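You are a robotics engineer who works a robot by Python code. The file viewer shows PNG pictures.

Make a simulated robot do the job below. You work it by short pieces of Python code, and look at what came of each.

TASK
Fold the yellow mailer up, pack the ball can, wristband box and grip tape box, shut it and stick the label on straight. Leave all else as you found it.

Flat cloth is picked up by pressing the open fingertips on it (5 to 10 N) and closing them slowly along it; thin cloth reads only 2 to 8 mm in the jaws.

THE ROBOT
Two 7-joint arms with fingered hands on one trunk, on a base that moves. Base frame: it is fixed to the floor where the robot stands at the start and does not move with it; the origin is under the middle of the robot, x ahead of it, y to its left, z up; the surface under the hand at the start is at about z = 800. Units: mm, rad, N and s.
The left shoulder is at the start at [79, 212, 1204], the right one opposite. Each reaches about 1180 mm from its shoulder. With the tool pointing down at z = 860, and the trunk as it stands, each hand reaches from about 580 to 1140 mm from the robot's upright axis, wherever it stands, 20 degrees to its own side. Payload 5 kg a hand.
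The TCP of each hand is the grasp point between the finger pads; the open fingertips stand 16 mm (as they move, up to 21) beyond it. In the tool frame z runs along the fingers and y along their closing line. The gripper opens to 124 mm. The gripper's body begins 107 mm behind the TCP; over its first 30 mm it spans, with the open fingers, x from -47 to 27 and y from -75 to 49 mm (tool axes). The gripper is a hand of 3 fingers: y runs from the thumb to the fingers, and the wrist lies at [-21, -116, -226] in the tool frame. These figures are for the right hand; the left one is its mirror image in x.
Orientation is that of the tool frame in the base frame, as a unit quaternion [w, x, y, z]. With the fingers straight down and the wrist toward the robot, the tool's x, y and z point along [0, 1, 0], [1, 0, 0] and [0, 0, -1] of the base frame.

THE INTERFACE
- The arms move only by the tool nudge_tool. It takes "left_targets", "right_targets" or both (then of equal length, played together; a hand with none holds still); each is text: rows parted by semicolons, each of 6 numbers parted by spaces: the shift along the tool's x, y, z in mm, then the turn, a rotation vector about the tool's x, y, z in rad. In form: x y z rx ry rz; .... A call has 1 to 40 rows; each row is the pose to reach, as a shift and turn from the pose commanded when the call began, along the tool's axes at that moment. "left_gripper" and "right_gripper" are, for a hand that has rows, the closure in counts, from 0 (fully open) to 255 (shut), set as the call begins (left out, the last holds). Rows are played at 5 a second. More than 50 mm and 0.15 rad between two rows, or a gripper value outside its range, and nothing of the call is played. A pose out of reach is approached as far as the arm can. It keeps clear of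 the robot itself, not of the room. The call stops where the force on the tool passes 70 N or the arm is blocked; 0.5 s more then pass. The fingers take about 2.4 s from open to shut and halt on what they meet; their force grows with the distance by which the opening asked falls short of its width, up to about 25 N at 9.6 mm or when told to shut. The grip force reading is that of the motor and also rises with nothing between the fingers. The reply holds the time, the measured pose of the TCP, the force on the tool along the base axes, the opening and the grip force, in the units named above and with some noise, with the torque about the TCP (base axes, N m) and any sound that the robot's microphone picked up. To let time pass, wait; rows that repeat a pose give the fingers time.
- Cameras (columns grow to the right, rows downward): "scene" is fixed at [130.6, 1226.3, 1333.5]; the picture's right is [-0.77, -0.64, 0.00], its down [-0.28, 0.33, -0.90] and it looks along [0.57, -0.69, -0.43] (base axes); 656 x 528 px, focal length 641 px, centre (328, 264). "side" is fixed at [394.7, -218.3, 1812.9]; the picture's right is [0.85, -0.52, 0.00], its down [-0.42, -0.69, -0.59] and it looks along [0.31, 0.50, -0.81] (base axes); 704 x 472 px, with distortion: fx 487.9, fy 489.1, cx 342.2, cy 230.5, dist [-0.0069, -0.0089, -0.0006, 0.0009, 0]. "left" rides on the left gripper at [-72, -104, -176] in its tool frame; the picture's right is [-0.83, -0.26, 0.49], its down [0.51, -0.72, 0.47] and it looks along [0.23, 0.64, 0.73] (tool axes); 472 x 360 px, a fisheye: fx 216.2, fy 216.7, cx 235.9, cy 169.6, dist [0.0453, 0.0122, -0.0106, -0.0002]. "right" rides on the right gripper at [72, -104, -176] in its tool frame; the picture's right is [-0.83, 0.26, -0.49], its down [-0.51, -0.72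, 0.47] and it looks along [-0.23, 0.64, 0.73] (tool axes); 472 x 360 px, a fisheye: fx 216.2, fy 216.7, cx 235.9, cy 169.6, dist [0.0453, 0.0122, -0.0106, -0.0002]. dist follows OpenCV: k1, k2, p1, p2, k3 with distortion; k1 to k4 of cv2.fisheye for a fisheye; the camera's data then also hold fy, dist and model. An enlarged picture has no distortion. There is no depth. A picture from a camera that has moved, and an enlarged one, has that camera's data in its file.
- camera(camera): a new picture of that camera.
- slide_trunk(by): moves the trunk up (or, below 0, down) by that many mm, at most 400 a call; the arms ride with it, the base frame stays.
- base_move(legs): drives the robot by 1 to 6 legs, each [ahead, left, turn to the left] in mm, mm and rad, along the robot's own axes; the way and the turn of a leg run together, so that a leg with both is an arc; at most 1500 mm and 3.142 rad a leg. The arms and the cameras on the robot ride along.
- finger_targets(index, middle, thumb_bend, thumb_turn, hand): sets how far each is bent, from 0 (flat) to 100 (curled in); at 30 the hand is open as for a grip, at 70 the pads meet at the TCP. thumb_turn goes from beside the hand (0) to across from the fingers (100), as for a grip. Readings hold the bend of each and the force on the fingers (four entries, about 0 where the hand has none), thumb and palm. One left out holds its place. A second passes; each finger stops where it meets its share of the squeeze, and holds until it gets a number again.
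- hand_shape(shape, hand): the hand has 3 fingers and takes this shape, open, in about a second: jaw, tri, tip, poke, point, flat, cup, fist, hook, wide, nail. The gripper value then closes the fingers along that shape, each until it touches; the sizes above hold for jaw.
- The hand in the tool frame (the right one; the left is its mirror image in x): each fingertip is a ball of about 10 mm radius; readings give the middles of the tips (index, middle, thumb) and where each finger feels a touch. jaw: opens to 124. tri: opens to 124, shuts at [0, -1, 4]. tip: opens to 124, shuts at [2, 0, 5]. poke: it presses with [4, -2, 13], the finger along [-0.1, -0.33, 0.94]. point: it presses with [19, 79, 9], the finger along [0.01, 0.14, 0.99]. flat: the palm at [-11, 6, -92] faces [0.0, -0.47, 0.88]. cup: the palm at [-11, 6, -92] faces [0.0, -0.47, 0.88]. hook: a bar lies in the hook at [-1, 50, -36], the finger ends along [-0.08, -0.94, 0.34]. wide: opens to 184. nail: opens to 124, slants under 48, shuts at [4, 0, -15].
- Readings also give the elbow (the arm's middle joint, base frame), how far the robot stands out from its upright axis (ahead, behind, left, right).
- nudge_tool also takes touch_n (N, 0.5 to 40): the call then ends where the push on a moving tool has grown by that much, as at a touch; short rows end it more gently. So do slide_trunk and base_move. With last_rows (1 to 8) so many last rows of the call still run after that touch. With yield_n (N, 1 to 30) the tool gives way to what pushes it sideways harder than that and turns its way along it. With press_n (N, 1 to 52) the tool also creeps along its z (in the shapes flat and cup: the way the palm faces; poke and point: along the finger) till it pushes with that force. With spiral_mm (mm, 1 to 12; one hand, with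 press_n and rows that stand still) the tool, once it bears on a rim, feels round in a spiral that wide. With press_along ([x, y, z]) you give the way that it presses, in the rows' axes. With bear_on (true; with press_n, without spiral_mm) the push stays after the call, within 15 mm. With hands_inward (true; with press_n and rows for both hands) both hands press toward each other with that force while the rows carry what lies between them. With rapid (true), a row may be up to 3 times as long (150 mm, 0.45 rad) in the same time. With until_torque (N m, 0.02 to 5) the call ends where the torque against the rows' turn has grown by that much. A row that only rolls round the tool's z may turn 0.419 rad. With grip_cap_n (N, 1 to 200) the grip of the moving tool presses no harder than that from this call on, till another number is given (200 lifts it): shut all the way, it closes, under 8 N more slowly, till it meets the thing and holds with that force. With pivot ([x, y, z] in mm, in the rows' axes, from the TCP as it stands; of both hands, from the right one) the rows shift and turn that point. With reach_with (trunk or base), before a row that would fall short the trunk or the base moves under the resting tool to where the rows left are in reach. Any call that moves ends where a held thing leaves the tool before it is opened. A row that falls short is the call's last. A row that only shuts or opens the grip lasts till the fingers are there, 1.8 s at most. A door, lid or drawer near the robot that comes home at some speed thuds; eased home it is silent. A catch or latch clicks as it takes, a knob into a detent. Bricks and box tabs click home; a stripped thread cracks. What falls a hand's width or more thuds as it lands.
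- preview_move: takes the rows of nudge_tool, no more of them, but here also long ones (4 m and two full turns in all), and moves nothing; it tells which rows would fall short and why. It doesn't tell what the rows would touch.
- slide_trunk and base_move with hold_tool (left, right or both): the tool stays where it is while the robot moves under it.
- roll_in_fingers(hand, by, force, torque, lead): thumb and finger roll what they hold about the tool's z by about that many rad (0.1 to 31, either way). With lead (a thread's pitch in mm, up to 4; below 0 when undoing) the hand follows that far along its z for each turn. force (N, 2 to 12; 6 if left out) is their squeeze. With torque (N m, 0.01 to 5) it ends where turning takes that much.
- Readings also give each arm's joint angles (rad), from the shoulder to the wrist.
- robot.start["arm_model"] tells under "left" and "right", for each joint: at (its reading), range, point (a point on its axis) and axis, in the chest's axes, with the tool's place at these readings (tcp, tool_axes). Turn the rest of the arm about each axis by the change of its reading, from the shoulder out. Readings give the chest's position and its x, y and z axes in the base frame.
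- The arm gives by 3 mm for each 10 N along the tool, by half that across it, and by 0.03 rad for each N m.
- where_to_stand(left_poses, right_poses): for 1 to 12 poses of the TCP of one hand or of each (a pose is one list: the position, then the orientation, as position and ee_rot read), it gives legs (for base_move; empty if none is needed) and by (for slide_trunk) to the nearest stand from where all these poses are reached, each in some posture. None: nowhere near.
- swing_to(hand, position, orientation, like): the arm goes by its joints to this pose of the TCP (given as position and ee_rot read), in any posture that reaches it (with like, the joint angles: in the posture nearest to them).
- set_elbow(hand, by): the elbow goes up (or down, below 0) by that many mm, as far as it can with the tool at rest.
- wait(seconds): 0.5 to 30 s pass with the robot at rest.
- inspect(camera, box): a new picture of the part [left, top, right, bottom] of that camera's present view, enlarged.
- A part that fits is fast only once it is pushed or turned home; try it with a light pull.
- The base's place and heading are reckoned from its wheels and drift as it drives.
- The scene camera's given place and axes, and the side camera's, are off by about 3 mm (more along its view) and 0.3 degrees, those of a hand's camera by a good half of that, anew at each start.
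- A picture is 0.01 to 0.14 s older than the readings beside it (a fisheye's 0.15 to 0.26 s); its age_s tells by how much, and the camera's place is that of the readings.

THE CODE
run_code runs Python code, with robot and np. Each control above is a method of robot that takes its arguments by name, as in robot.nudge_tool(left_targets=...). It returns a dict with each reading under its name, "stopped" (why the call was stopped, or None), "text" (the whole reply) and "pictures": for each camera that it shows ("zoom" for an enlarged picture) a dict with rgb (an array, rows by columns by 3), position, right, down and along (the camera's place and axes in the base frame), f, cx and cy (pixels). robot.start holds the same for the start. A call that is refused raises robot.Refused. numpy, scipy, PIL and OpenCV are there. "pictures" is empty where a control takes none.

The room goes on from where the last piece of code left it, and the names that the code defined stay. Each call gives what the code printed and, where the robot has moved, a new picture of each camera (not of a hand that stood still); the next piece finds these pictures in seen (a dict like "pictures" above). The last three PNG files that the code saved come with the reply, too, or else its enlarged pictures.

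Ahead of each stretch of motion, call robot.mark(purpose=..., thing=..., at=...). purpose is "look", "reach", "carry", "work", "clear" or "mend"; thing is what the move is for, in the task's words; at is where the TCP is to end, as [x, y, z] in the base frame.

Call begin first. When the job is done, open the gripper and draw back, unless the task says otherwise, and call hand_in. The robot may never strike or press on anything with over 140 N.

Request:
begin()

```text
The code runs in /workdir/runs/start0.
clock: 0.0
left_position: [604.0, 505.1, 948.2]
left_ee_rot: [0.0, 0.707, 0.707, 0.0]
left_force: [-1.0, 0.7, -0.7]
left_ft_torque: [0.03, -0.01, -0.02]
left_finger_gap: 123.8
left_gripper_force: 0.0
left_shape: jaw
left_bend: [30.0, 30.0, 30.0, 97.0]
left_finger forces: [0.1, 0.0, 0.0, 0.0, 0.0, 0.0]
left_fingertips: [[-9.4, 70.3, 4.2], [16.1, 70.8, 5.2], [-0.3, -71.8, 2.6]]
left_joint angles: [0.52, 1.007, 0.333, 2.108, 0.995, -1.492, 0.288]
left_elbow: [112.9, 624.0, 958.5]
right_position: [743.2, 11.9, 950.5]
right_ee_rot: [0.001, 0.707, 0.707, 0.0]
right_force: [-0.7, -0.2, 0.3]
right_ft_torque: [-0.01, -0.02, 0.05]
right_finger_gap: 123.4
right_gripper_force: 0.0
right_shape: jaw
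right_bend: [30.0, 30.0, 30.0, 97.0]
right_finger forces: [0.0, 0.1, 0.0, 0.0, 0.0, 0.1]
right_fingertips: [[8.6, 71.5, 4.1], [-16.0, 71.9, 3.9], [0.2, -72.5, 2.0]]
right_joint angles: [1.164, -0.037, -0.424, 1.923, -0.035, -1.937, 0.412]
right_elbow: [392.4, -178.6, 843.3]
trunk travel left (down, up): [-399.0, 164.0]
robot x, y, heading: [1.9, -1.8, -0.004]
stands out: [839.0, 271.0, 713.0, 282.0]
chest position: [62.2, -0.3, 1215.3]
chest axes: [[0.8683, 0.0, -0.4961], [0.0, 1.0, 0.0], [0.4961, 0.0, 0.8683]]
at 0 s; pictures: scene, right, left, side
```

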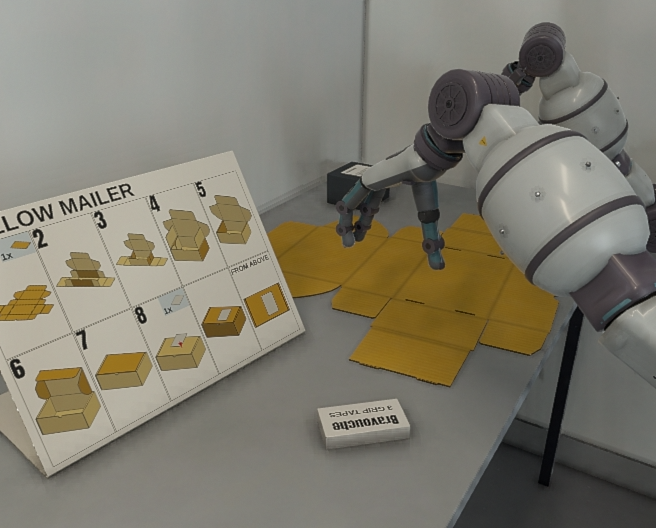

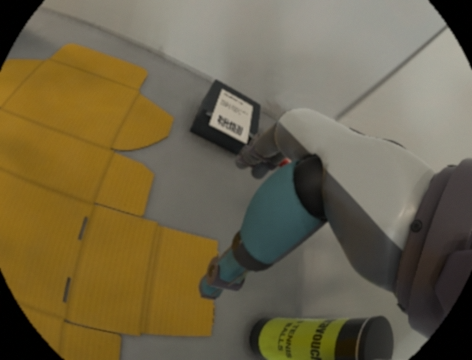

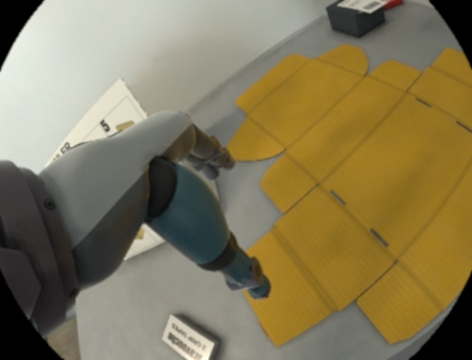

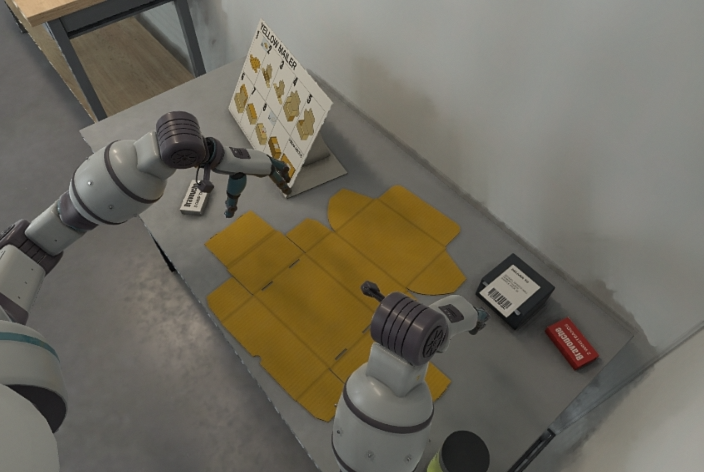

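```python
import numpy as np, cv2
from PIL import Image
print(robot.start.keys())
print(robot.start['text'])
print(robot.start['arm_model'])
def save(rgb,name): Image.fromarray(np.asarray(rgb).astype(np.uint8)).save(name)
r=robot.inspect(camera='scene',box=[0,150,164,350]); save(r['pictures']['zoom']['rgb'],'a.png')
print({k:v for k,v in r['pictures']['zoom'].items() if k!='rgb'}, r['pictures']['zoom']['rgb'].shape)
r=robot.inspect(camera='scene',box=[130,150,310,350]); save(r['pictures']['zoom']['rgb'],'b.png')
r=robot.inspect(camera='scene',box=[0,290,230,480]); save(r['pictures']['zoom']['rgb'],'c.png')
```

```text
dict_keys(['stopped', 'text', 'clock', 'left_position', 'left_ee_rot', 'left_force', 'left_ft_torque', 'left_finger_gap', 'left_gripper_force', 'left_shape', 'left_bend', 'left_finger forces', 'left_fingertips', 'left_joint angles', 'left_elbow', 'right_position', 'right_ee_rot', 'right_force', 'right_ft_torque', 'right_finger_gap', 'right_gripper_force', 'right_shape', 'right_bend', 'right_finger forces', 'right_fingertips', 'right_joint angles', 'right_elbow', 'trunk travel left (down, up)', 'robot x, y, heading', 'stands out', 'chest position', 'chest axes', 'pictures', 'arm_model'])
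clock: 0.0
left_position: [604.0, 505.1, 948.2]
left_ee_rot: [0.0, 0.707, 0.707, 0.0]
left_force: [-1.0, 0.7, -0.7]
left_ft_torque: [0.03, -0.01, -0.02]
left_finger_gap: 123.8
left_gripper_force: 0.0
left_shape: jaw
left_bend: [30.0, 30.0, 30.0, 97.0]
left_finger forces: [0.1, 0.0, 0.0, 0.0, 0.0, 0.0]
left_fingertips: [[-9.4, 70.3, 4.2], [16.1, 70.8, 5.2], [-0.3, -71.8, 2.6]]
left_joint angles: [0.52, 1.007, 0.333, 2.108, 0.995, -1.492, 0.288]
left_elbow: [112.9, 624.0, 958.5]
right_position: [743.2, 11.9, 950.5]
right_ee_rot: [0.001, 0.707, 0.707, 0.0]
right_force: [-0.7, -0.2, 0.3]
right_ft_torque: [-0.01, -0.02, 0.05]
right_finger_gap: 123.4
right_gripper_force: 0.0
right_shape: jaw
right_bend: [30.0, 30.0, 30.0, 97.0]
right_finger forces: [0.0, 0.1, 0.0, 0.0, 0.0, 0.1]
right_fingertips: [[8.6, 71.5, 4.1], [-16.0, 71.9, 3.9], [0.2, -72.5, 2.0]]
right_joint angles: [1.164, -0.037, -0.424, 1.923, -0.035, -1.937, 0.412]
right_elbow: [392.4, -178.6, 843.3]
trunk travel left (down, up): [-399.0, 164.0]
robot x, y, heading: [1.9, -1.8, -0.004]
stands out: [839.0, 271.0, 713.0, 282.0]
chest position: [62.2, -0.3, 1215.3]
chest axes: [[0.8683, 0.0, -0.4961], [0.0, 1.0, 0.0], [0.4961, 0.0, 0.8683]]
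{'left': {'at': [0.52011, 1.00758, 0.33371, 2.10853, 0.99397, -1.49191, 0.28815], 'range': [[-1.15192, 2.96706], [-0.40143, 2.56563], [-2.56563, 2.56563], [0.03491, 2.51327], [-2.86234, 2.86234], [-2.00713, 2.00713], [-3.00197, 3.00197]], 'point': [[20.0, 127.9, 0.0], [20.0, 211.7, 0.0], [58.1, 333.1, -66.5], [171.4, 622.5, -196.1], [255.8, 611.8, -77.7], [390.9, 526.9, 176.7], [441.4, 526.9, 154.9]], 'axis': [[0.0, -1.0, 0.0], [0.8678, 0.0, 0.497], [-0.2653, -0.8456, 0.4632], [0.6812, -0.5044, -0.5306], [-0.4501, 0.2829, -0.847], [-0.1124, -0.9589, -0.2606], [-0.9186, 0.0003, 0.3952]], 'slides': [False, False, False, False, False, False, False], 'tcp': [603.3, 505.5, 38.2], 'tool_axes': [[0.0001, 1.0, -0.0004], [0.8685, 0.0001, 0.4958], [0.4958, -0.0004, -0.8685]]}, 'right': {'at': [1.16483, -0.03595, -0.42481, 1.92353, -0.03508, -1.93819, 0.41242], 'range': [[-1.15192, 2.96706], [-0.40143, 2.56563], [-2.56563, 2.56563], [0.03491, 2.51327], [-2.86234, 2.86234], [-2.00713, 2.00713], [-3.00197, 3.00197]], 'point': [[20.0, -128.0, 0.0], [20.0, -211.7, 0.0], [151.8, -206.6, -56.6], [471.7, -179.8, -158.5], [508.0, -120.6, -30.3], [510.3, -8.2, 248.2], [560.8, -8.2, 226.5]], 'axis': [[0.0, -1.0, 0.0], [-0.3948, 0.0, -0.9187], [0.9182, 0.0359, -0.3946], [0.1928, -0.9105, 0.3657], [0.0076, 0.3741, 0.9274], [0.1582, -0.9162, 0.3683], [0.9187, -0.0001, -0.3948]], 'slides': [False, False, False, False, False, False, False], 'tcp': [722.7, 13.1, 109.8], 'tool_axes': [[0.0001, 1.0, 0.0], [0.8683, -0.0001, 0.4961], [0.4961, 0.0, -0.8683]]}}
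{'position': array([ 130.6, 1226.3, 1333.5]), 'right': array([-0.7705, -0.6375,  0.    ]), 'down': array([-0.2771,  0.3349, -0.9006]), 'along': array([ 0.5741, -0.6939, -0.4347]), 'f': 1692.4, 'cx': 865.9, 'cy': 301.0, 'age_s': 0.066} (528, 656, 3)
at 0 s; pictures: a.png, b.png, c.png
```

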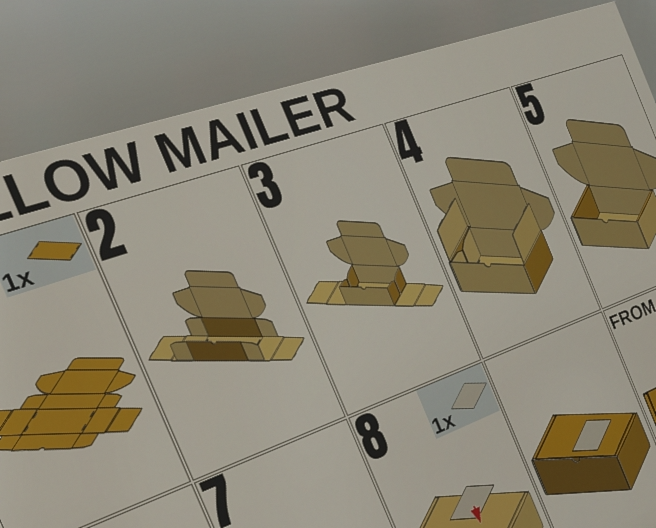

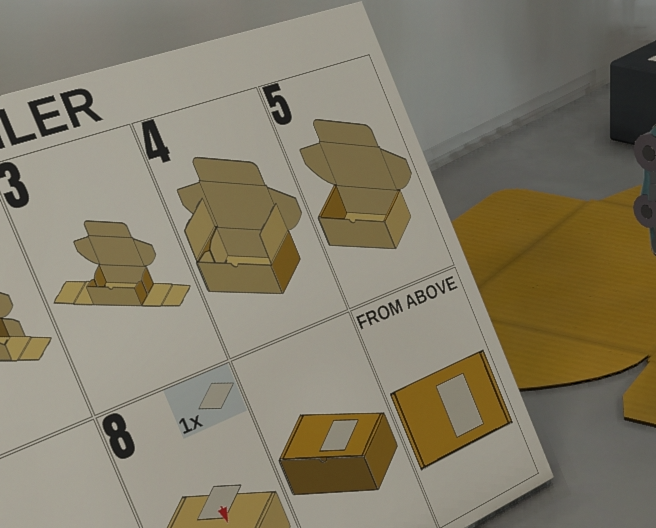

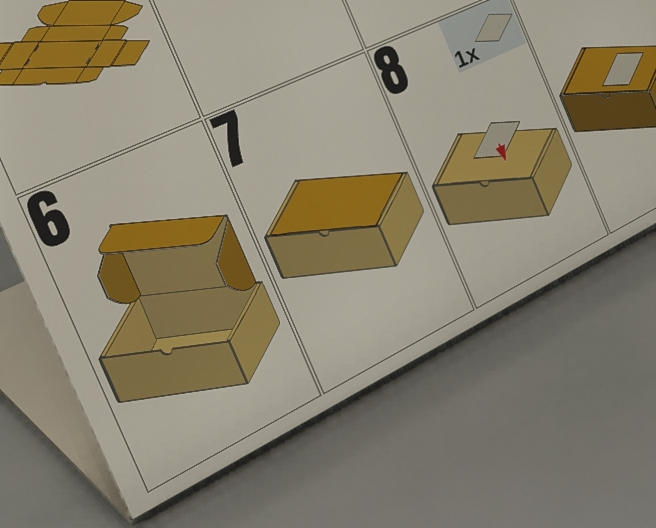

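```python
r=robot.inspect(camera='scene',box=[50,220,150,300]); save(r['pictures']['zoom']['rgb'],'a.png')
r=robot.inspect(camera='scene',box=[150,185,260,270]); save(r['pictures']['zoom']['rgb'],'b.png')
r=robot.inspect(camera='scene',box=[195,270,295,350]); save(r['pictures']['zoom']['rgb'],'c.png')
```

```text
at 0 s; pictures: a.png, b.png, c.png
```

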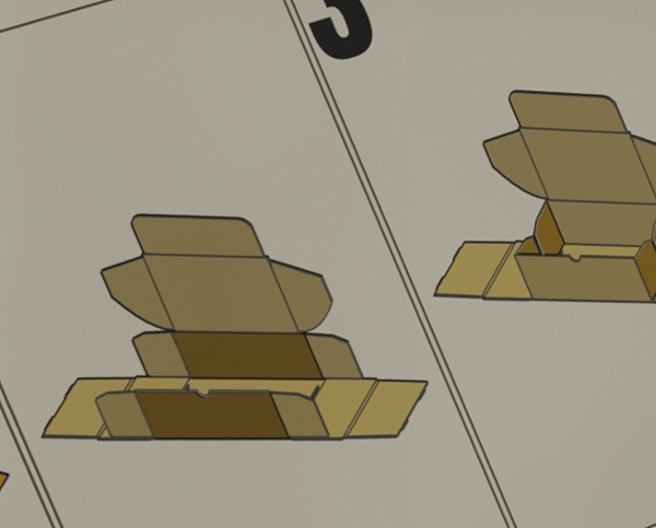

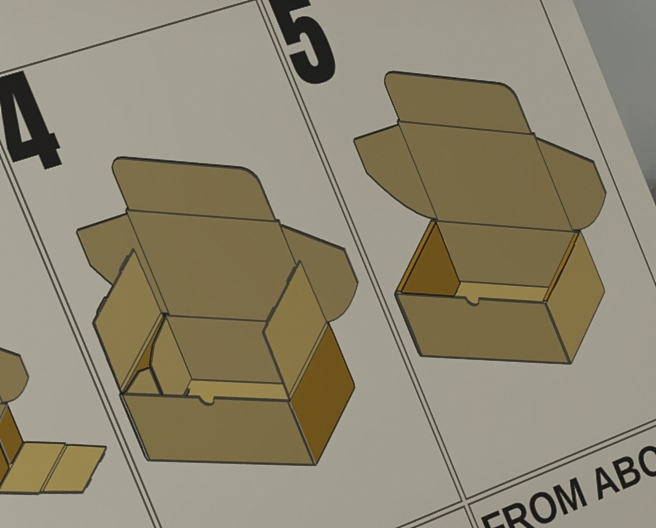

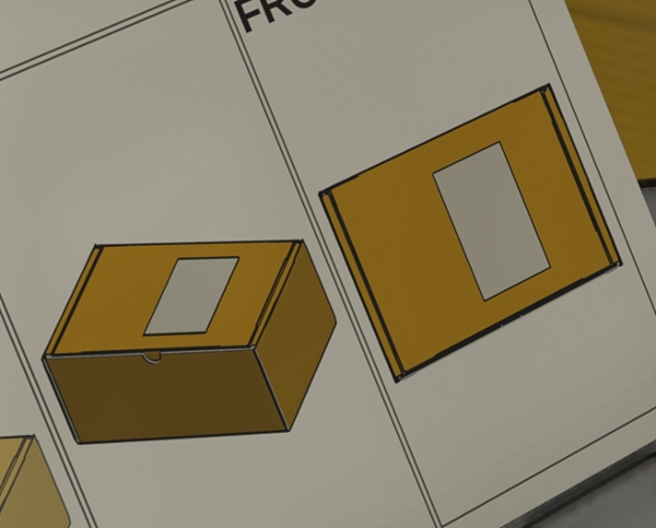

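```python
Z={}
for n,box in zip('abc',[[190,170,370,320],[320,165,500,315],[200,280,400,430]]):
    r=robot.inspect(camera='side',box=box); Z[n]=r['pictures']['zoom']; save(Z[n]['rgb'],n+'.png')
    print({k:v for k,v in Z[n].items() if k!='rgb'})
print({k:v for k,v in robot.start['pictures']['side'].items() if k!='rgb'})
print({k:v for k,v in robot.start['pictures']['right'].items() if k!='rgb'})
```

```text
{'position': array([ 394.7, -218.3, 1812.9]), 'right': array([ 0.8515, -0.5243,  0.    ]), 'down': array([-0.4232, -0.6874, -0.5903]), 'along': array([ 0.3095,  0.5026, -0.8072]), 'f': 1542.2, 'cx': 549.2, 'cy': 190.7, 'age_s': 0.065}
{'position': array([ 394.7, -218.3, 1812.9]), 'right': array([ 0.8515, -0.5243,  0.    ]), 'down': array([-0.4232, -0.6874, -0.5903]), 'along': array([ 0.3095,  0.5026, -0.8072]), 'f': 1543.0, 'cx': 137.5, 'cy': 206.6, 'age_s': 0.065}
{'position': array([ 394.7, -218.3, 1812.9]), 'right': array([ 0.8515, -0.5243,  0.    ]), 'down': array([-0.4232, -0.6874, -0.5903]), 'along': array([ 0.3095,  0.5026, -0.8072]), 'f': 1536.2, 'cx': 485.7, 'cy': -155.5, 'age_s': 0.065}
{'position': array([ 394.7, -218.3, 1812.9]), 'right': array([ 0.8515, -0.5243,  0.    ]), 'down': array([-0.4232, -0.6874, -0.5903]), 'along': array([ 0.3095,  0.5026, -0.8072]), 'f': 487.9, 'cx': 342.2, 'cy': 230.5, 'fy': 489.1, 'dist': array([-0.0069, -0.0089, -0.0006,  0.0009,  0.    ]), 'model': 'radial', 'age_s': 0.065}
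{'position': array([ 638.3,   86. , 1127.8]), 'right': array([ 0.2619, -0.8308,  0.4909]), 'down': array([-0.7218, -0.5063, -0.4718]), 'along': array([ 0.6405, -0.2308, -0.7324]), 'f': 216.2, 'cx': 235.9, 'cy': 169.6, 'fy': 216.7, 'dist': array([ 0.0453,  0.0122, -0.0106, -0.0002]), 'model': 'fisheye', 'age_s': 0.207}
at 0 s; pictures: a.png, b.png, c.png
```

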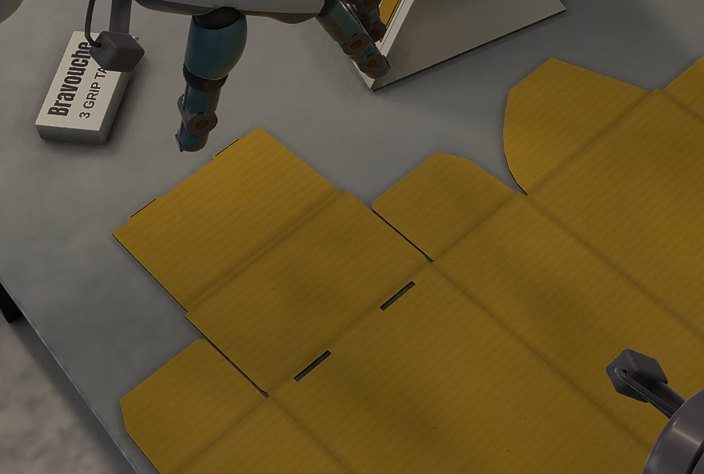

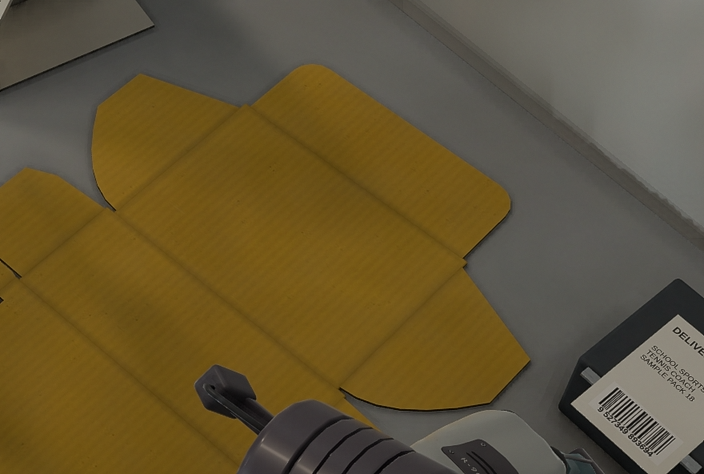

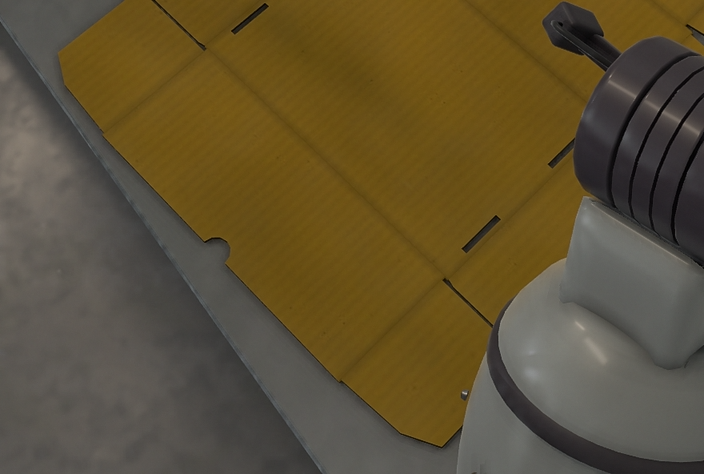

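```python
from scipy.spatial.transform import Rotation as Rot
from PIL import ImageDraw
def camR(p): return np.array([p['right'],p['down'],p['along']],float)
def proj(p,P):
    P=np.asarray(P,float); sh=P.shape[:-1]; Q=(P.reshape(-1,3)-p['position'])@camR(p).T
    fx=p['f']; fy=p.get('fy',fx); m=p.get('model')
    if m=='fisheye':
        r=np.hypot(Q[:,0],Q[:,1]); th=np.arctan2(r,Q[:,2]); k=p['dist']
        td=th*(1+k[0]*th**2+k[1]*th**4+k[2]*th**6+k[3]*th**8); s=td/np.maximum(r,1e-9)
        x=Q[:,0]*s;y=Q[:,1]*s
    else:
        x=Q[:,0]/Q[:,2];y=Q[:,1]/Q[:,2]
        if m=='radial':
            k1,k2,p1,p2,k3=p['dist']; r2=x*x+y*y; f=1+k1*r2+k2*r2**2+k3*r2**3
            x,y=x*f+2*p1*x*y+p2*(r2+2*x*x), y*f+p1*(r2+2*y*y)+2*p2*x*y
    return np.stack([fx*x+p['cx'],fy*y+p['cy']],-1).reshape(sh+(2,))
def ray(p,uv):
    fx=p['f']; fy=p.get('fy',fx); m=p.get('model')
    K=np.array([[fx,0,p['cx']],[0,fy,p['cy']],[0,0,1.]]); a=np.array([[uv]],float)
    if m=='fisheye':
        x=(uv[0]-p['cx'])/fx;y=(uv[1]-p['cy'])/fy; td=np.hypot(x,y); th=td;k=p['dist']
        for _ in range(30): th=td/(1+k[0]*th**2+k[1]*th**4+k[2]*th**6+k[3]*th**8)
        d=np.array([x/td*np.sin(th),y/td*np.sin(th),np.cos(th)])
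    elif m=='radial':
        x,y=cv2.undistortPoints(a,K,np.array(p['dist']))[0,0]; d=np.array([x,y,1])
    else: d=np.array([(uv[0]-p['cx'])/fx,(uv[1]-p['cy'])/fy,1])
    d=camR(p).T@d; return d/np.linalg.norm(d)
def onz(p,uv,z):
    d=ray(p,uv); return p['position']+d*(z-p['position'][2])/d[2]
def tri(*obs):
    A=np.zeros((3,3));b=np.zeros(3)
    for p,uv in obs:
        d=ray(p,uv);M=np.eye(3)-np.outer(d,d);A+=M;b+=M@p['position']
    X=np.linalg.solve(A,b)
    return X,[round(float(np.linalg.norm(np.cross(X-p['position'],ray(p,uv)))),1) for p,uv in obs]
def ortho(p,x0,x1,y0,y1,z,s=1.0,grid=50):
    # image: up = +x, left = +y
    xs=np.arange(x1,x0,-1/s); ys=np.arange(y1,y0,-1/s)
    X,Y=np.meshgrid(xs,ys,indexing='ij'); uv=proj(p,np.stack([X,Y,np.full_like(X,z)],-1)).astype(np.float32)
    im=cv2.remap(np.asarray(p['rgb']).astype(np.uint8),uv[...,0],uv[...,1],cv2.INTER_CUBIC)
    im=np.ascontiguousarray(im)
    if grid:
        for x in np.arange(np.ceil(x0/grid)*grid,x1,grid):
            for y in np.arange(np.ceil(y0/grid)*grid,y1,grid):
                cv2.drawMarker(im,(int((y1-y)*s),int((x1-x)*s)),(0,255,255),cv2.MARKER_CROSS,5,1)
            cv2.putText(im,str(int(x)),(0,int((x1-x)*s)),0,0.35,(255,255,255),1)
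        for y in np.arange(np.ceil(y0/grid)*grid,y1,grid):
            cv2.putText(im,str(int(y)),(int((y1-y)*s)-10,10),0,0.35,(255,255,255),1)
    return im
S0=robot.start['pictures']
save(ortho(S0['side'],400,1300,-450,750,802,0.9),'a.png')
save(ortho(S0['scene'],400,1300,-450,750,802,0.9),'b.png')
save(ortho(S0['right'],400,1300,-450,750,802,0.9),'c.png')
```

```text
at 0 s; pictures: a.png, b.png, c.png
```

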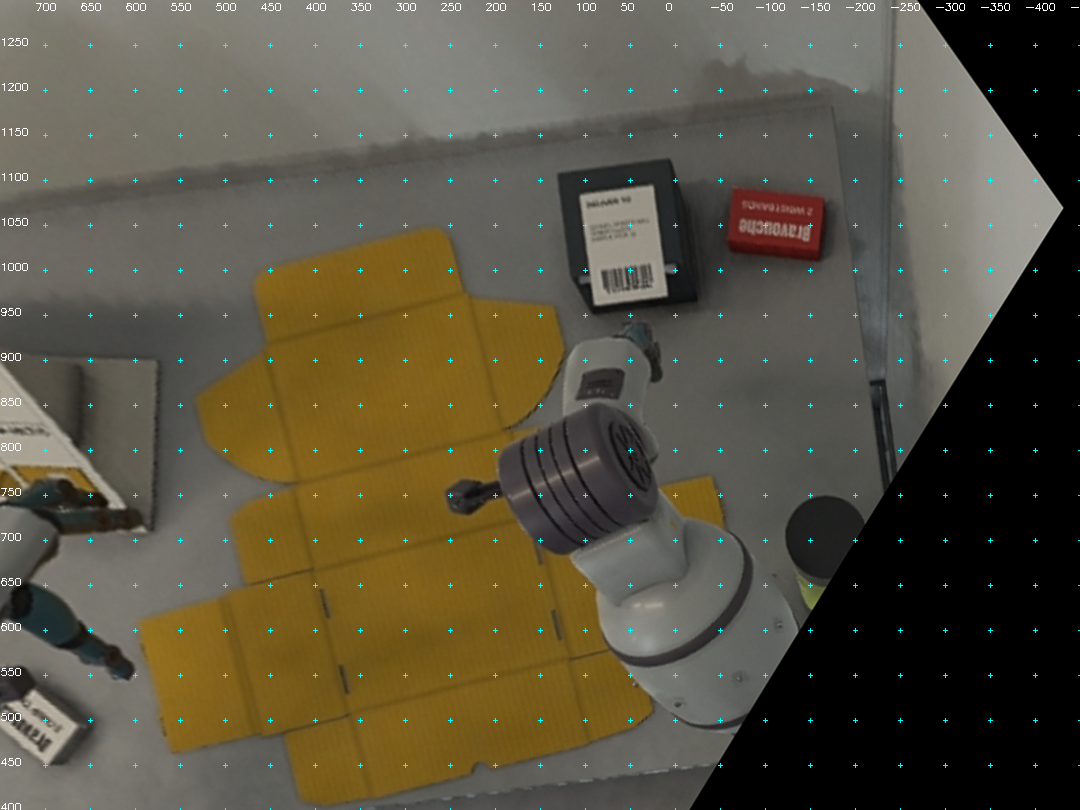

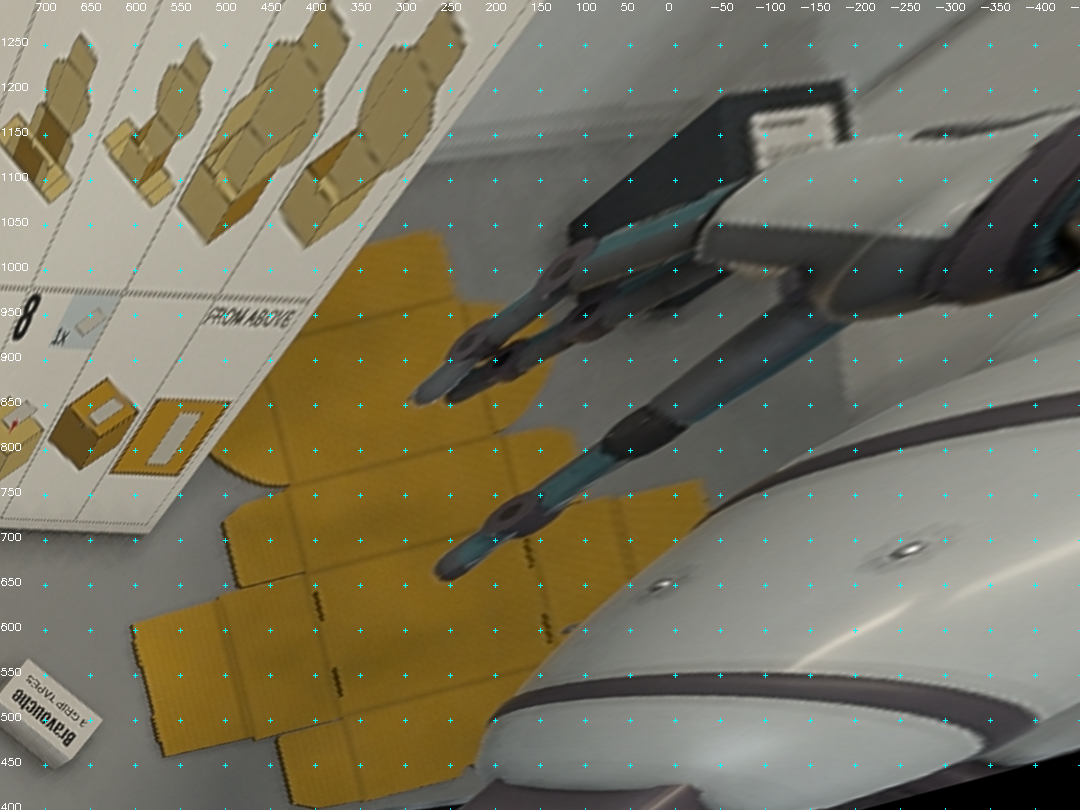

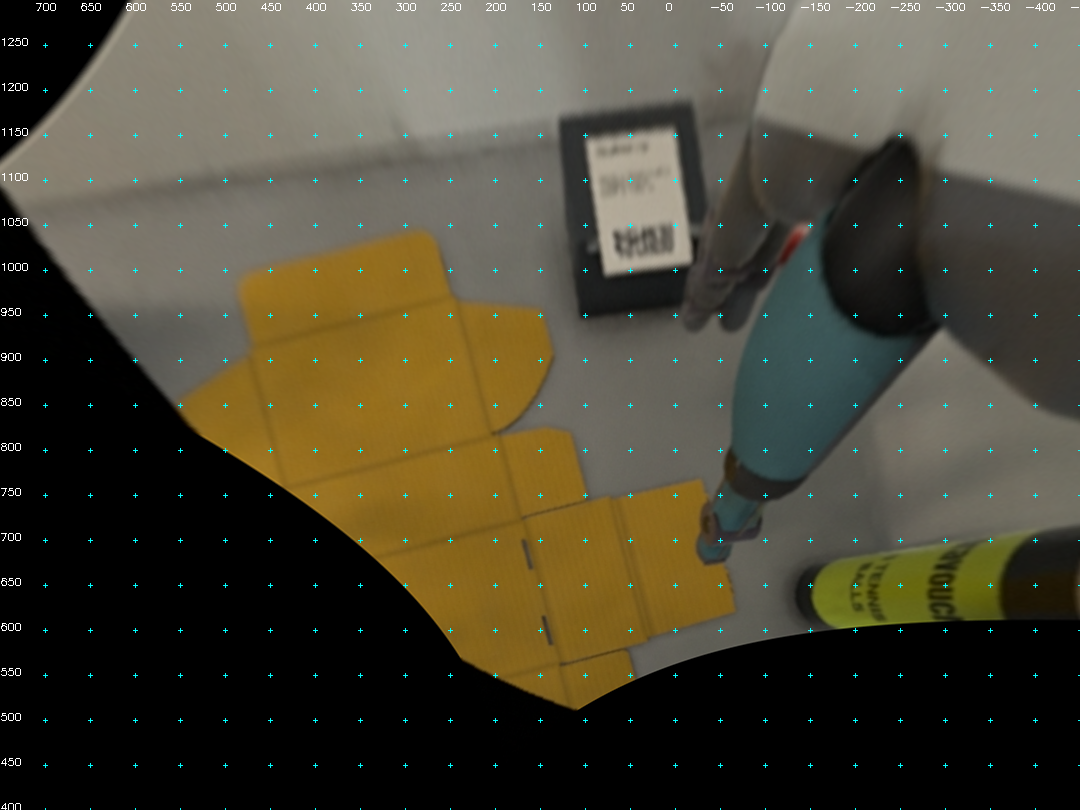

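```python
def zoom(cam,box,name=None):
    z=robot.inspect(camera=cam,box=[int(b) for b in box])['pictures']['zoom']
    if name: save(z['rgb'],name)
    return z
Z['lab_side']=zoom('side',[465,240,610,380],'a.png')
Z['lab_right']=zoom('right',[175,70,295,180],'b.png')
Z['lab_scene']=zoom('scene',[300,140,410,230],'c.png')
```

```text
at 0 s; pictures: a.png, b.png, c.png
```

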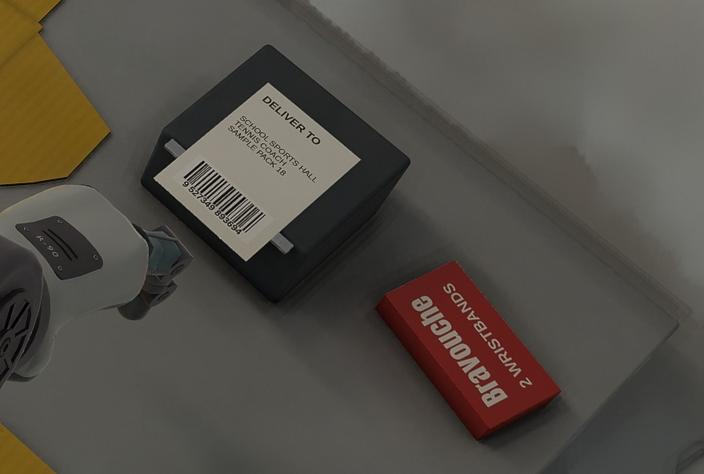

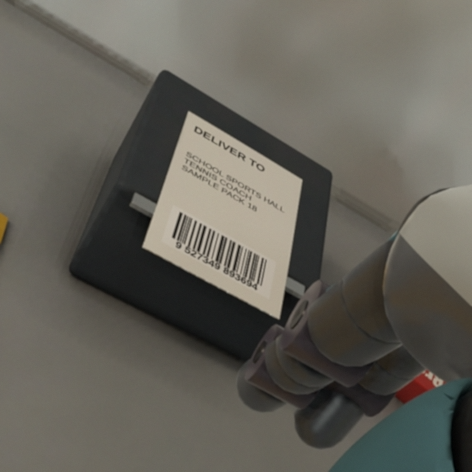

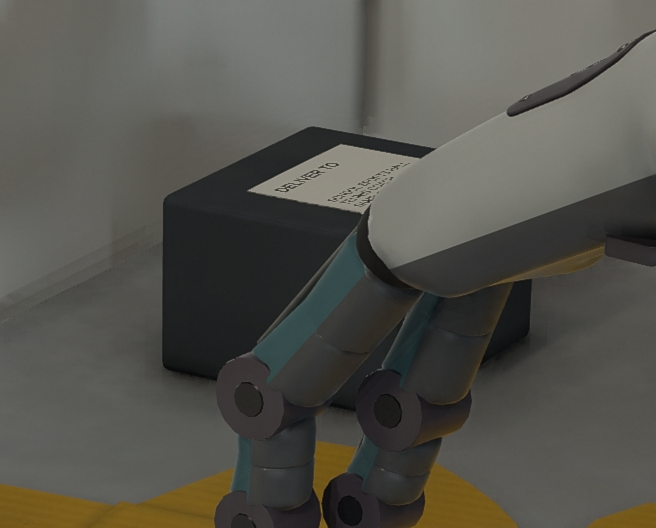

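```python
Z['s1']=zoom('scene',[330,270,490,400],'a.png')
Z['s2']=zoom('scene',[440,260,570,370],'b.png')
Z['s3']=zoom('scene',[260,205,400,320],'c.png')
```

```text
at 0 s; pictures: a.png, b.png, c.png
```

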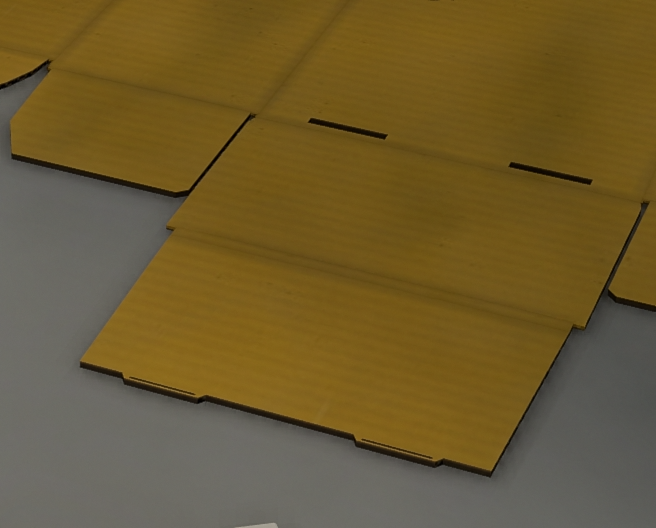

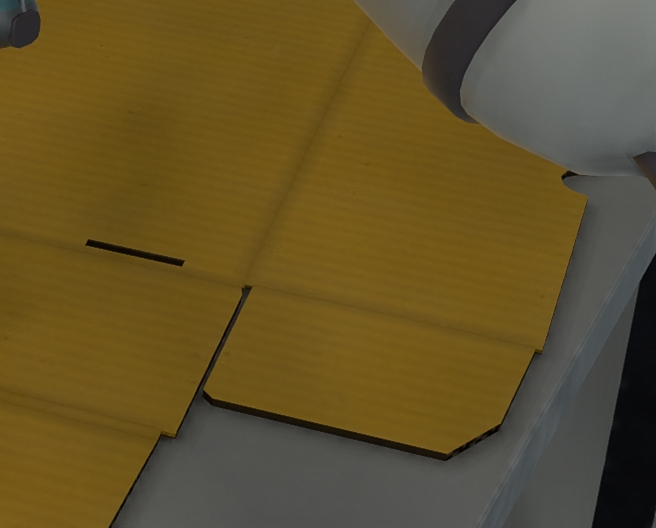

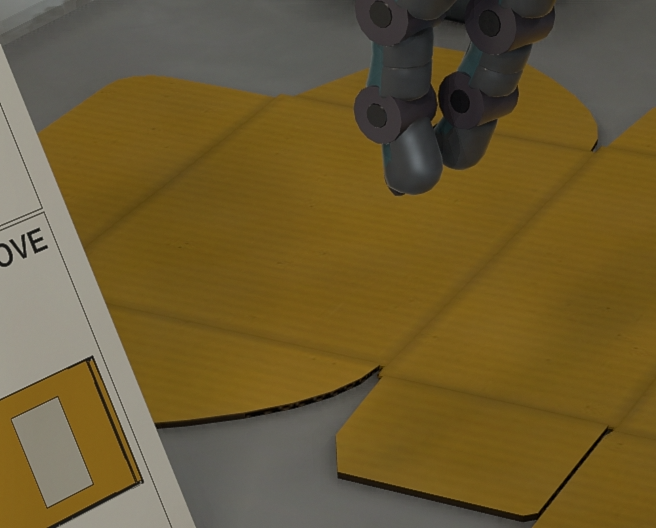

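```python
pairs={'innerfar':((260,127),(80,362)),'innernear':((112,235),(492,470)),'outnear':((185,317),(585,327)),'slot1a':((412,283),(310,121)),'slot1b':((382,308),(386,137)),'slot2a':((327,352),(510,165)),'slot2b':((296,379),(591,182)),'basefar':((432,261),(252,116)),'basenear':((267,395),(644,204))}
for k,(a,b) in pairs.items():
    X,e=tri((Z['a'],a),(Z['s1'],b)); print(k,X.round(1),e)
print('front corner',tri((Z['c'],(103,134)),(Z['s2'],(541,351))))
print('front ear',tri((Z['c'],(58,54)),(Z['s2'],(447,454))))
print('back ear',tri((Z['a'],(440,152)),(Z['s3'],(337,473))))
print('lid hinge',tri((Z['a'],(526,194)),(Z['s3'],(381,368))))
print('label',tri((Z['lab_side'],(267,83)),(Z['lab_right'],(188,112)),(Z['lab_scene'],(247,190))))
print('label',tri((Z['lab_side'],(361,159)),(Z['lab_right'],(303,179)),(Z['lab_scene'],(341,144))))
print('label',tri((Z['lab_side'],(154,178)),(Z['lab_right'],(142,247))))
print('label',tri((Z['lab_side'],(246,261)),(Z['lab_right'],(279,319))))
Z['l1']=zoom('left',[230,150,430,350],'a.png')
Z['r1']=zoom('right',[40,170,240,360],'b.png')
Z['r2']=zoom('right',[230,250,430,360],'c.png')
```

```text
innerfar [611.1 598.1 796.7] [0.8, 0.8]
innernear [463.1 560.  796.8] [0.7, 0.7]
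outnear [481.6 459.3 795.6] [0.8, 0.8]
slot1a [645.7 394.1 797.1] [0.3, 0.3]
slot1b [614.1 385.6 797.4] [1.1, 1.1]
slot2a [561.2 373.3 797.3] [0.1, 0.1]
slot2b [530.  364.3 797.2] [1.1, 1.1]
basefar [668.9 404.4 796. ] [0.8, 0.8]
basenear [506.  364.3 795.8] [0.9, 0.9]
front corner (array([413.00060529, 338.98606511, 796.01455772]), [1.2, 1.2])
front ear (array([410.80637517, 416.70208065, 796.52077114]), [0.8, 0.8])
back ear (array([727.23381379, 495.77529942, 796.21317596]), [0.9, 0.9])
lid hinge (array([765.80636565, 421.09520624, 796.66927257]), [0.7, 0.7])
label (array([1034.66423556,   87.98442968,  871.10786411]), [5.3, 6.4, 2.1])
label (array([1046.51182226,   11.53541081,  870.44126756]), [4.4, 6.0, 2.9])
label (array([935.00368659,  75.64659786, 853.88357028]), [3.6, 3.6])
label (array([942.49162901,  -3.22284141, 857.58371689]), [2.5, 2.5])
at 0 s; pictures: a.png, b.png, c.png
```

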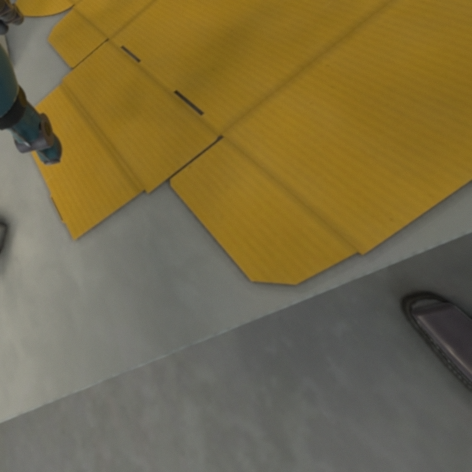

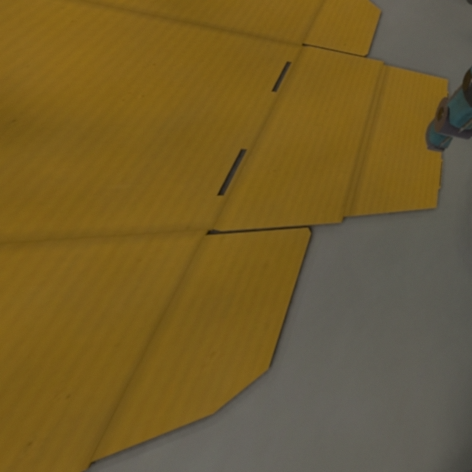

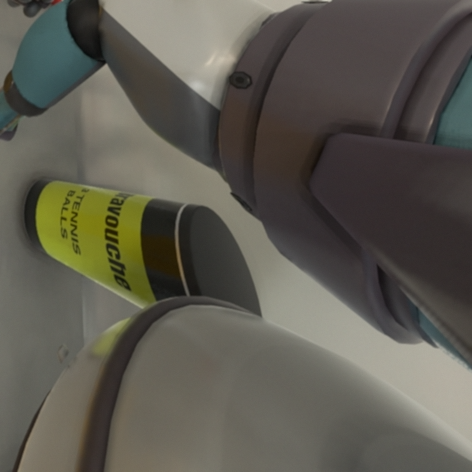

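```python
Z['h1']=zoom('scene',[325,120,485,280],'a.png')
Z['h2']=zoom('scene',[385,200,495,288],'b.png')
Z['h3']=zoom('side',[195,125,313,225],'c.png')
```

```text
at 0 s; pictures: a.png, b.png, c.png
```

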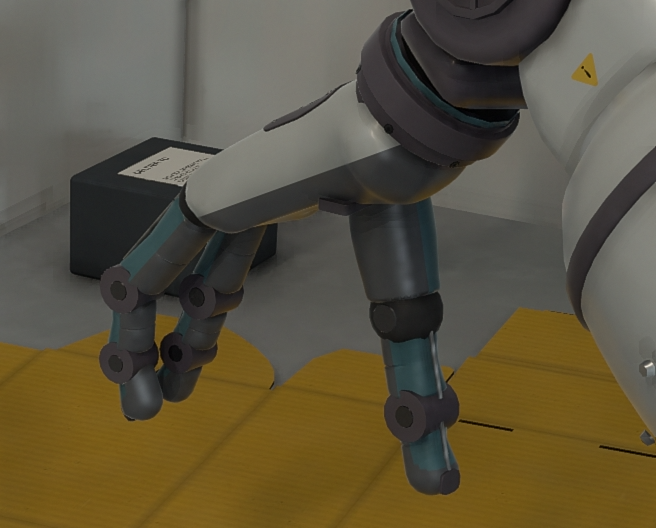

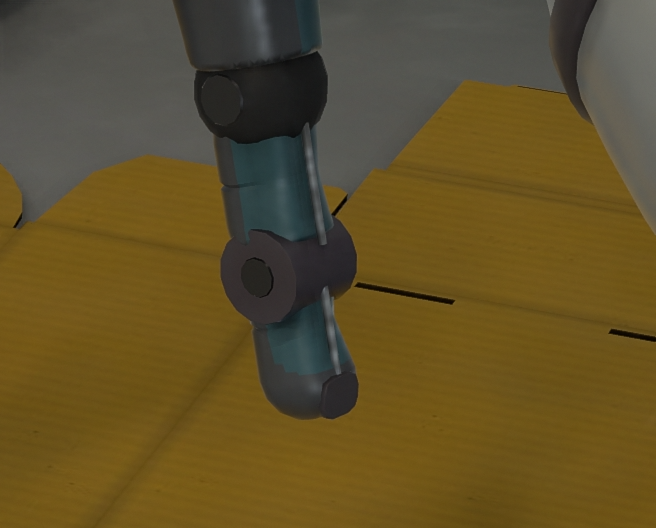

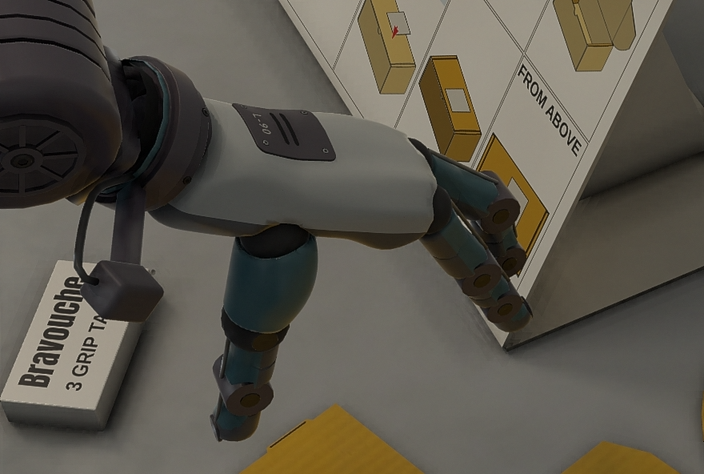

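```python
Z['h4']=zoom('left',[215,235,295,315],'a.png')
Z['h5']=zoom('left',[170,110,250,190],'b.png')
Z['h6']=zoom('scene',[305,175,415,263],'c.png')
```

```text
at 0 s; pictures: a.png, b.png, c.png
```

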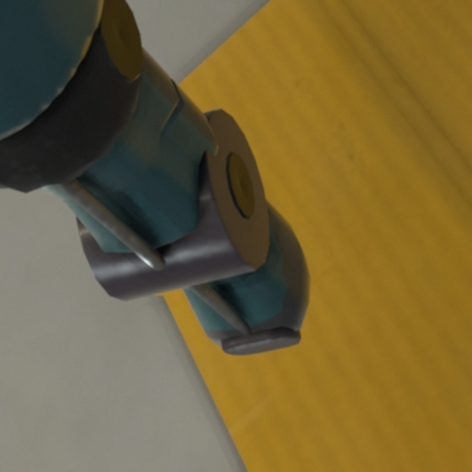

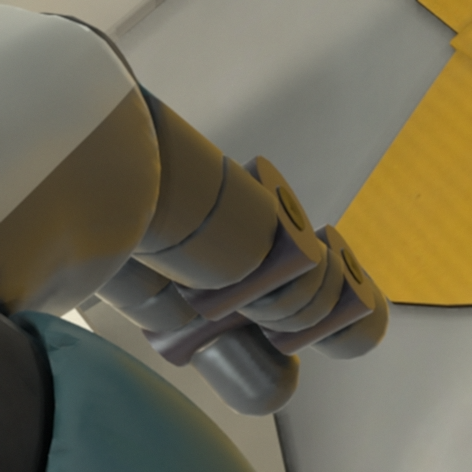

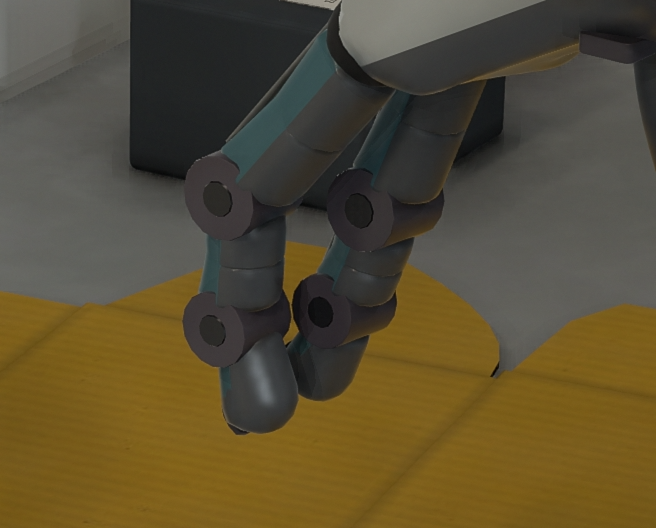

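```python
from scipy.optimize import least_squares
camof={'a':'side','b':'side','c':'side','h3':'side','lab_side':'side','s1':'scene','s2':'scene','s3':'scene','h2':'scene','h6':'scene','lab_scene':'scene','l1':'left','r1':'right','lab_right':'right'}
OB={'innerfarL':[('a',(260,127)),('s1',(80,362))],
'innernearL':[('a',(112,235)),('s1',(492,470)),('l1',(76,239))],
'outnearL':[('a',(185,317)),('s1',(585,327)),('l1',(148,193))],
's1a':[('a',(412,283)),('s1',(310,121)),('l1',(122,47))],
's1b':[('a',(382,308)),('s1',(386,137)),('l1',(140,61))],
's2a':[('a',(327,352)),('s1',(510,165)),('l1',(175,92))],
's2b':[('a',(296,379)),('s1',(591,182)),('l1',(202,113))],
'basefarL':[('a',(432,261)),('s1',(252,116)),('l1',(107,39))],
'basenearL':[('a',(267,395)),('s1',(644,204)),('l1',(221,137))],
'frontL':[('c',(103,134)),('s2',(541,351)),('l1',(362,253))],
'earFL':[('c',(58,54)),('s2',(447,454)),('l1',(252,281))],
'earBL':[('a',(440,152)),('s3',(337,473))],
'lidhL':[('a',(526,194)),('s3',(381,368))],
'basenearR':[('c',(444,280)),('r1',(208,233))],
'sR1':[('c',(464,251)),('r1',(221,195))],'sR2':[('c',(498,217)),('r1',(244,150))],'sR3':[('c',(551,166)),('r1',(275,92))],
'frontR':[('c',(341,382)),('r1',(88,465))],'earFR':[('c',(443,446)),('r1',(270,367))],'earFR2':[('c',(400,433)),('r1',(214,414))],
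}
FREE={'lab1':[('lab_side',(267,83)),('lab_right',(188,112)),('lab_scene',(247,190))],'lab2':[('lab_side',(361,159)),('lab_right',(303,179)),('lab_scene',(341,144))],'lab3':[('lab_side',(154,178)),('lab_right',(142,247))],'lab4':[('lab_side',(246,261)),('lab_right',(279,319))]}
KN=[(np.array([532.2,504.8,945.6]),[('h2',(303,377)),('h3',(238,421))])]
cams=['side','scene','left','right']
def adj(p,d):
    q=dict(p); R=Rot.from_rotvec(d[3:]).as_matrix(); q['position']=p['position']+d[:3]
    for k in('right','down','along'): q[k]=R@p[k]
    return q
names=list(OB); fn=list(FREE)
x0=np.concatenate([np.zeros(24),[797]]+[onz(Z[OB[n][0][0]],OB[n][0][1],797)[:2] for n in names]+[tri(*[(Z[k],uv) for k,uv in FREE[n]])[0] for n in fn])
def res(x):
    D={c:x[6*i:6*i+6] for i,c in enumerate(cams)}; r=[]
    for c in cams:
        s=1 if c in('side','scene') else .6
        r+=list(D[c][:3]/(3*s))+list(D[c][3:]/(0.0052*s))
    def add(P,obs,w):
        for k,uv in obs:
            p=adj(Z[k],D[camof[k]]); r.extend((proj(p,P)-uv)/w)
    for i,n in enumerate(names): add(np.r_[x[25+2*i:27+2*i],x[24]],OB[n],1.5)
    o=25+2*len(names)
    for i,n in enumerate(fn): add(x[o+3*i:o+3*i+3],FREE[n],1.5)
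    for P,obs in KN: add(P,obs,4)
    return np.array(r)
sol=least_squares(res,x0); x=sol.x
DC={c:x[6*i:6*i+6] for i,c in enumerate(cams)}
for c in cams: print(c,DC[c][:3].round(1),np.degrees(DC[c][3:]).round(2))
print('z',x[24],'rms',np.sqrt(np.mean(sol.fun**2)))
PT={n:np.r_[x[25+2*i:27+2*i],x[24]] for i,n in enumerate(names)}
o=25+2*len(names)
for i,n in enumerate(fn): PT[n]=x[o+3*i:o+3*i+3]
for n in PT: print(n,PT[n].round(1))
```

```text
side [-0.3  3.9 -0.6] [0.28 0.11 0.17]
scene [0.1 1.4 1.5] [-0.12  0.08  0.04]
left [0.7 0.  0.5] [ 0.01 -0.05  0.03]
right [ 1.4 -1.3 -0.7] [-0.03 -0.08 -0.11]
z 803.3272052861629 rms 0.40477603129652556
innerfarL [606.1 604.2 803.3]
innernearL [459.6 565.7 803.3]
outnearL [477.6 466.6 803.3]
s1a [641.3 401.  803.3]
s1b [609.7 392.2 803.3]
s2a [557.6 380.1 803.3]
s2b [526.3 371.  803.3]
basefarL [663.6 412.  803.3]
basenearL [501.9 371.6 803.3]
frontL [409.8 345.8 803.3]
earFL [407.7 423.4 803.3]
earBL [721.1 503.  803.3]
lidhL [760.  428.4 803.3]
basenearR [563.9 125.  803.3]
sR1 [585.9 135.2 803.3]
sR2 [618.1 143.8 803.3]
sR3 [670.1 156.4 803.3]
frontR [472.2 102.2 803.3]
earFR [508.6  31.9 803.3]
earFR2 [489.4  53.  803.3]
lab1 [1029.9   92.   875.8]
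lab2 [1040.6   16.5  875.6]
lab3 [918.4  76.8 873.5]
lab4 [927.8   1.4 874.2]
at 0 s; pictures: none, as the robot has not moved
```

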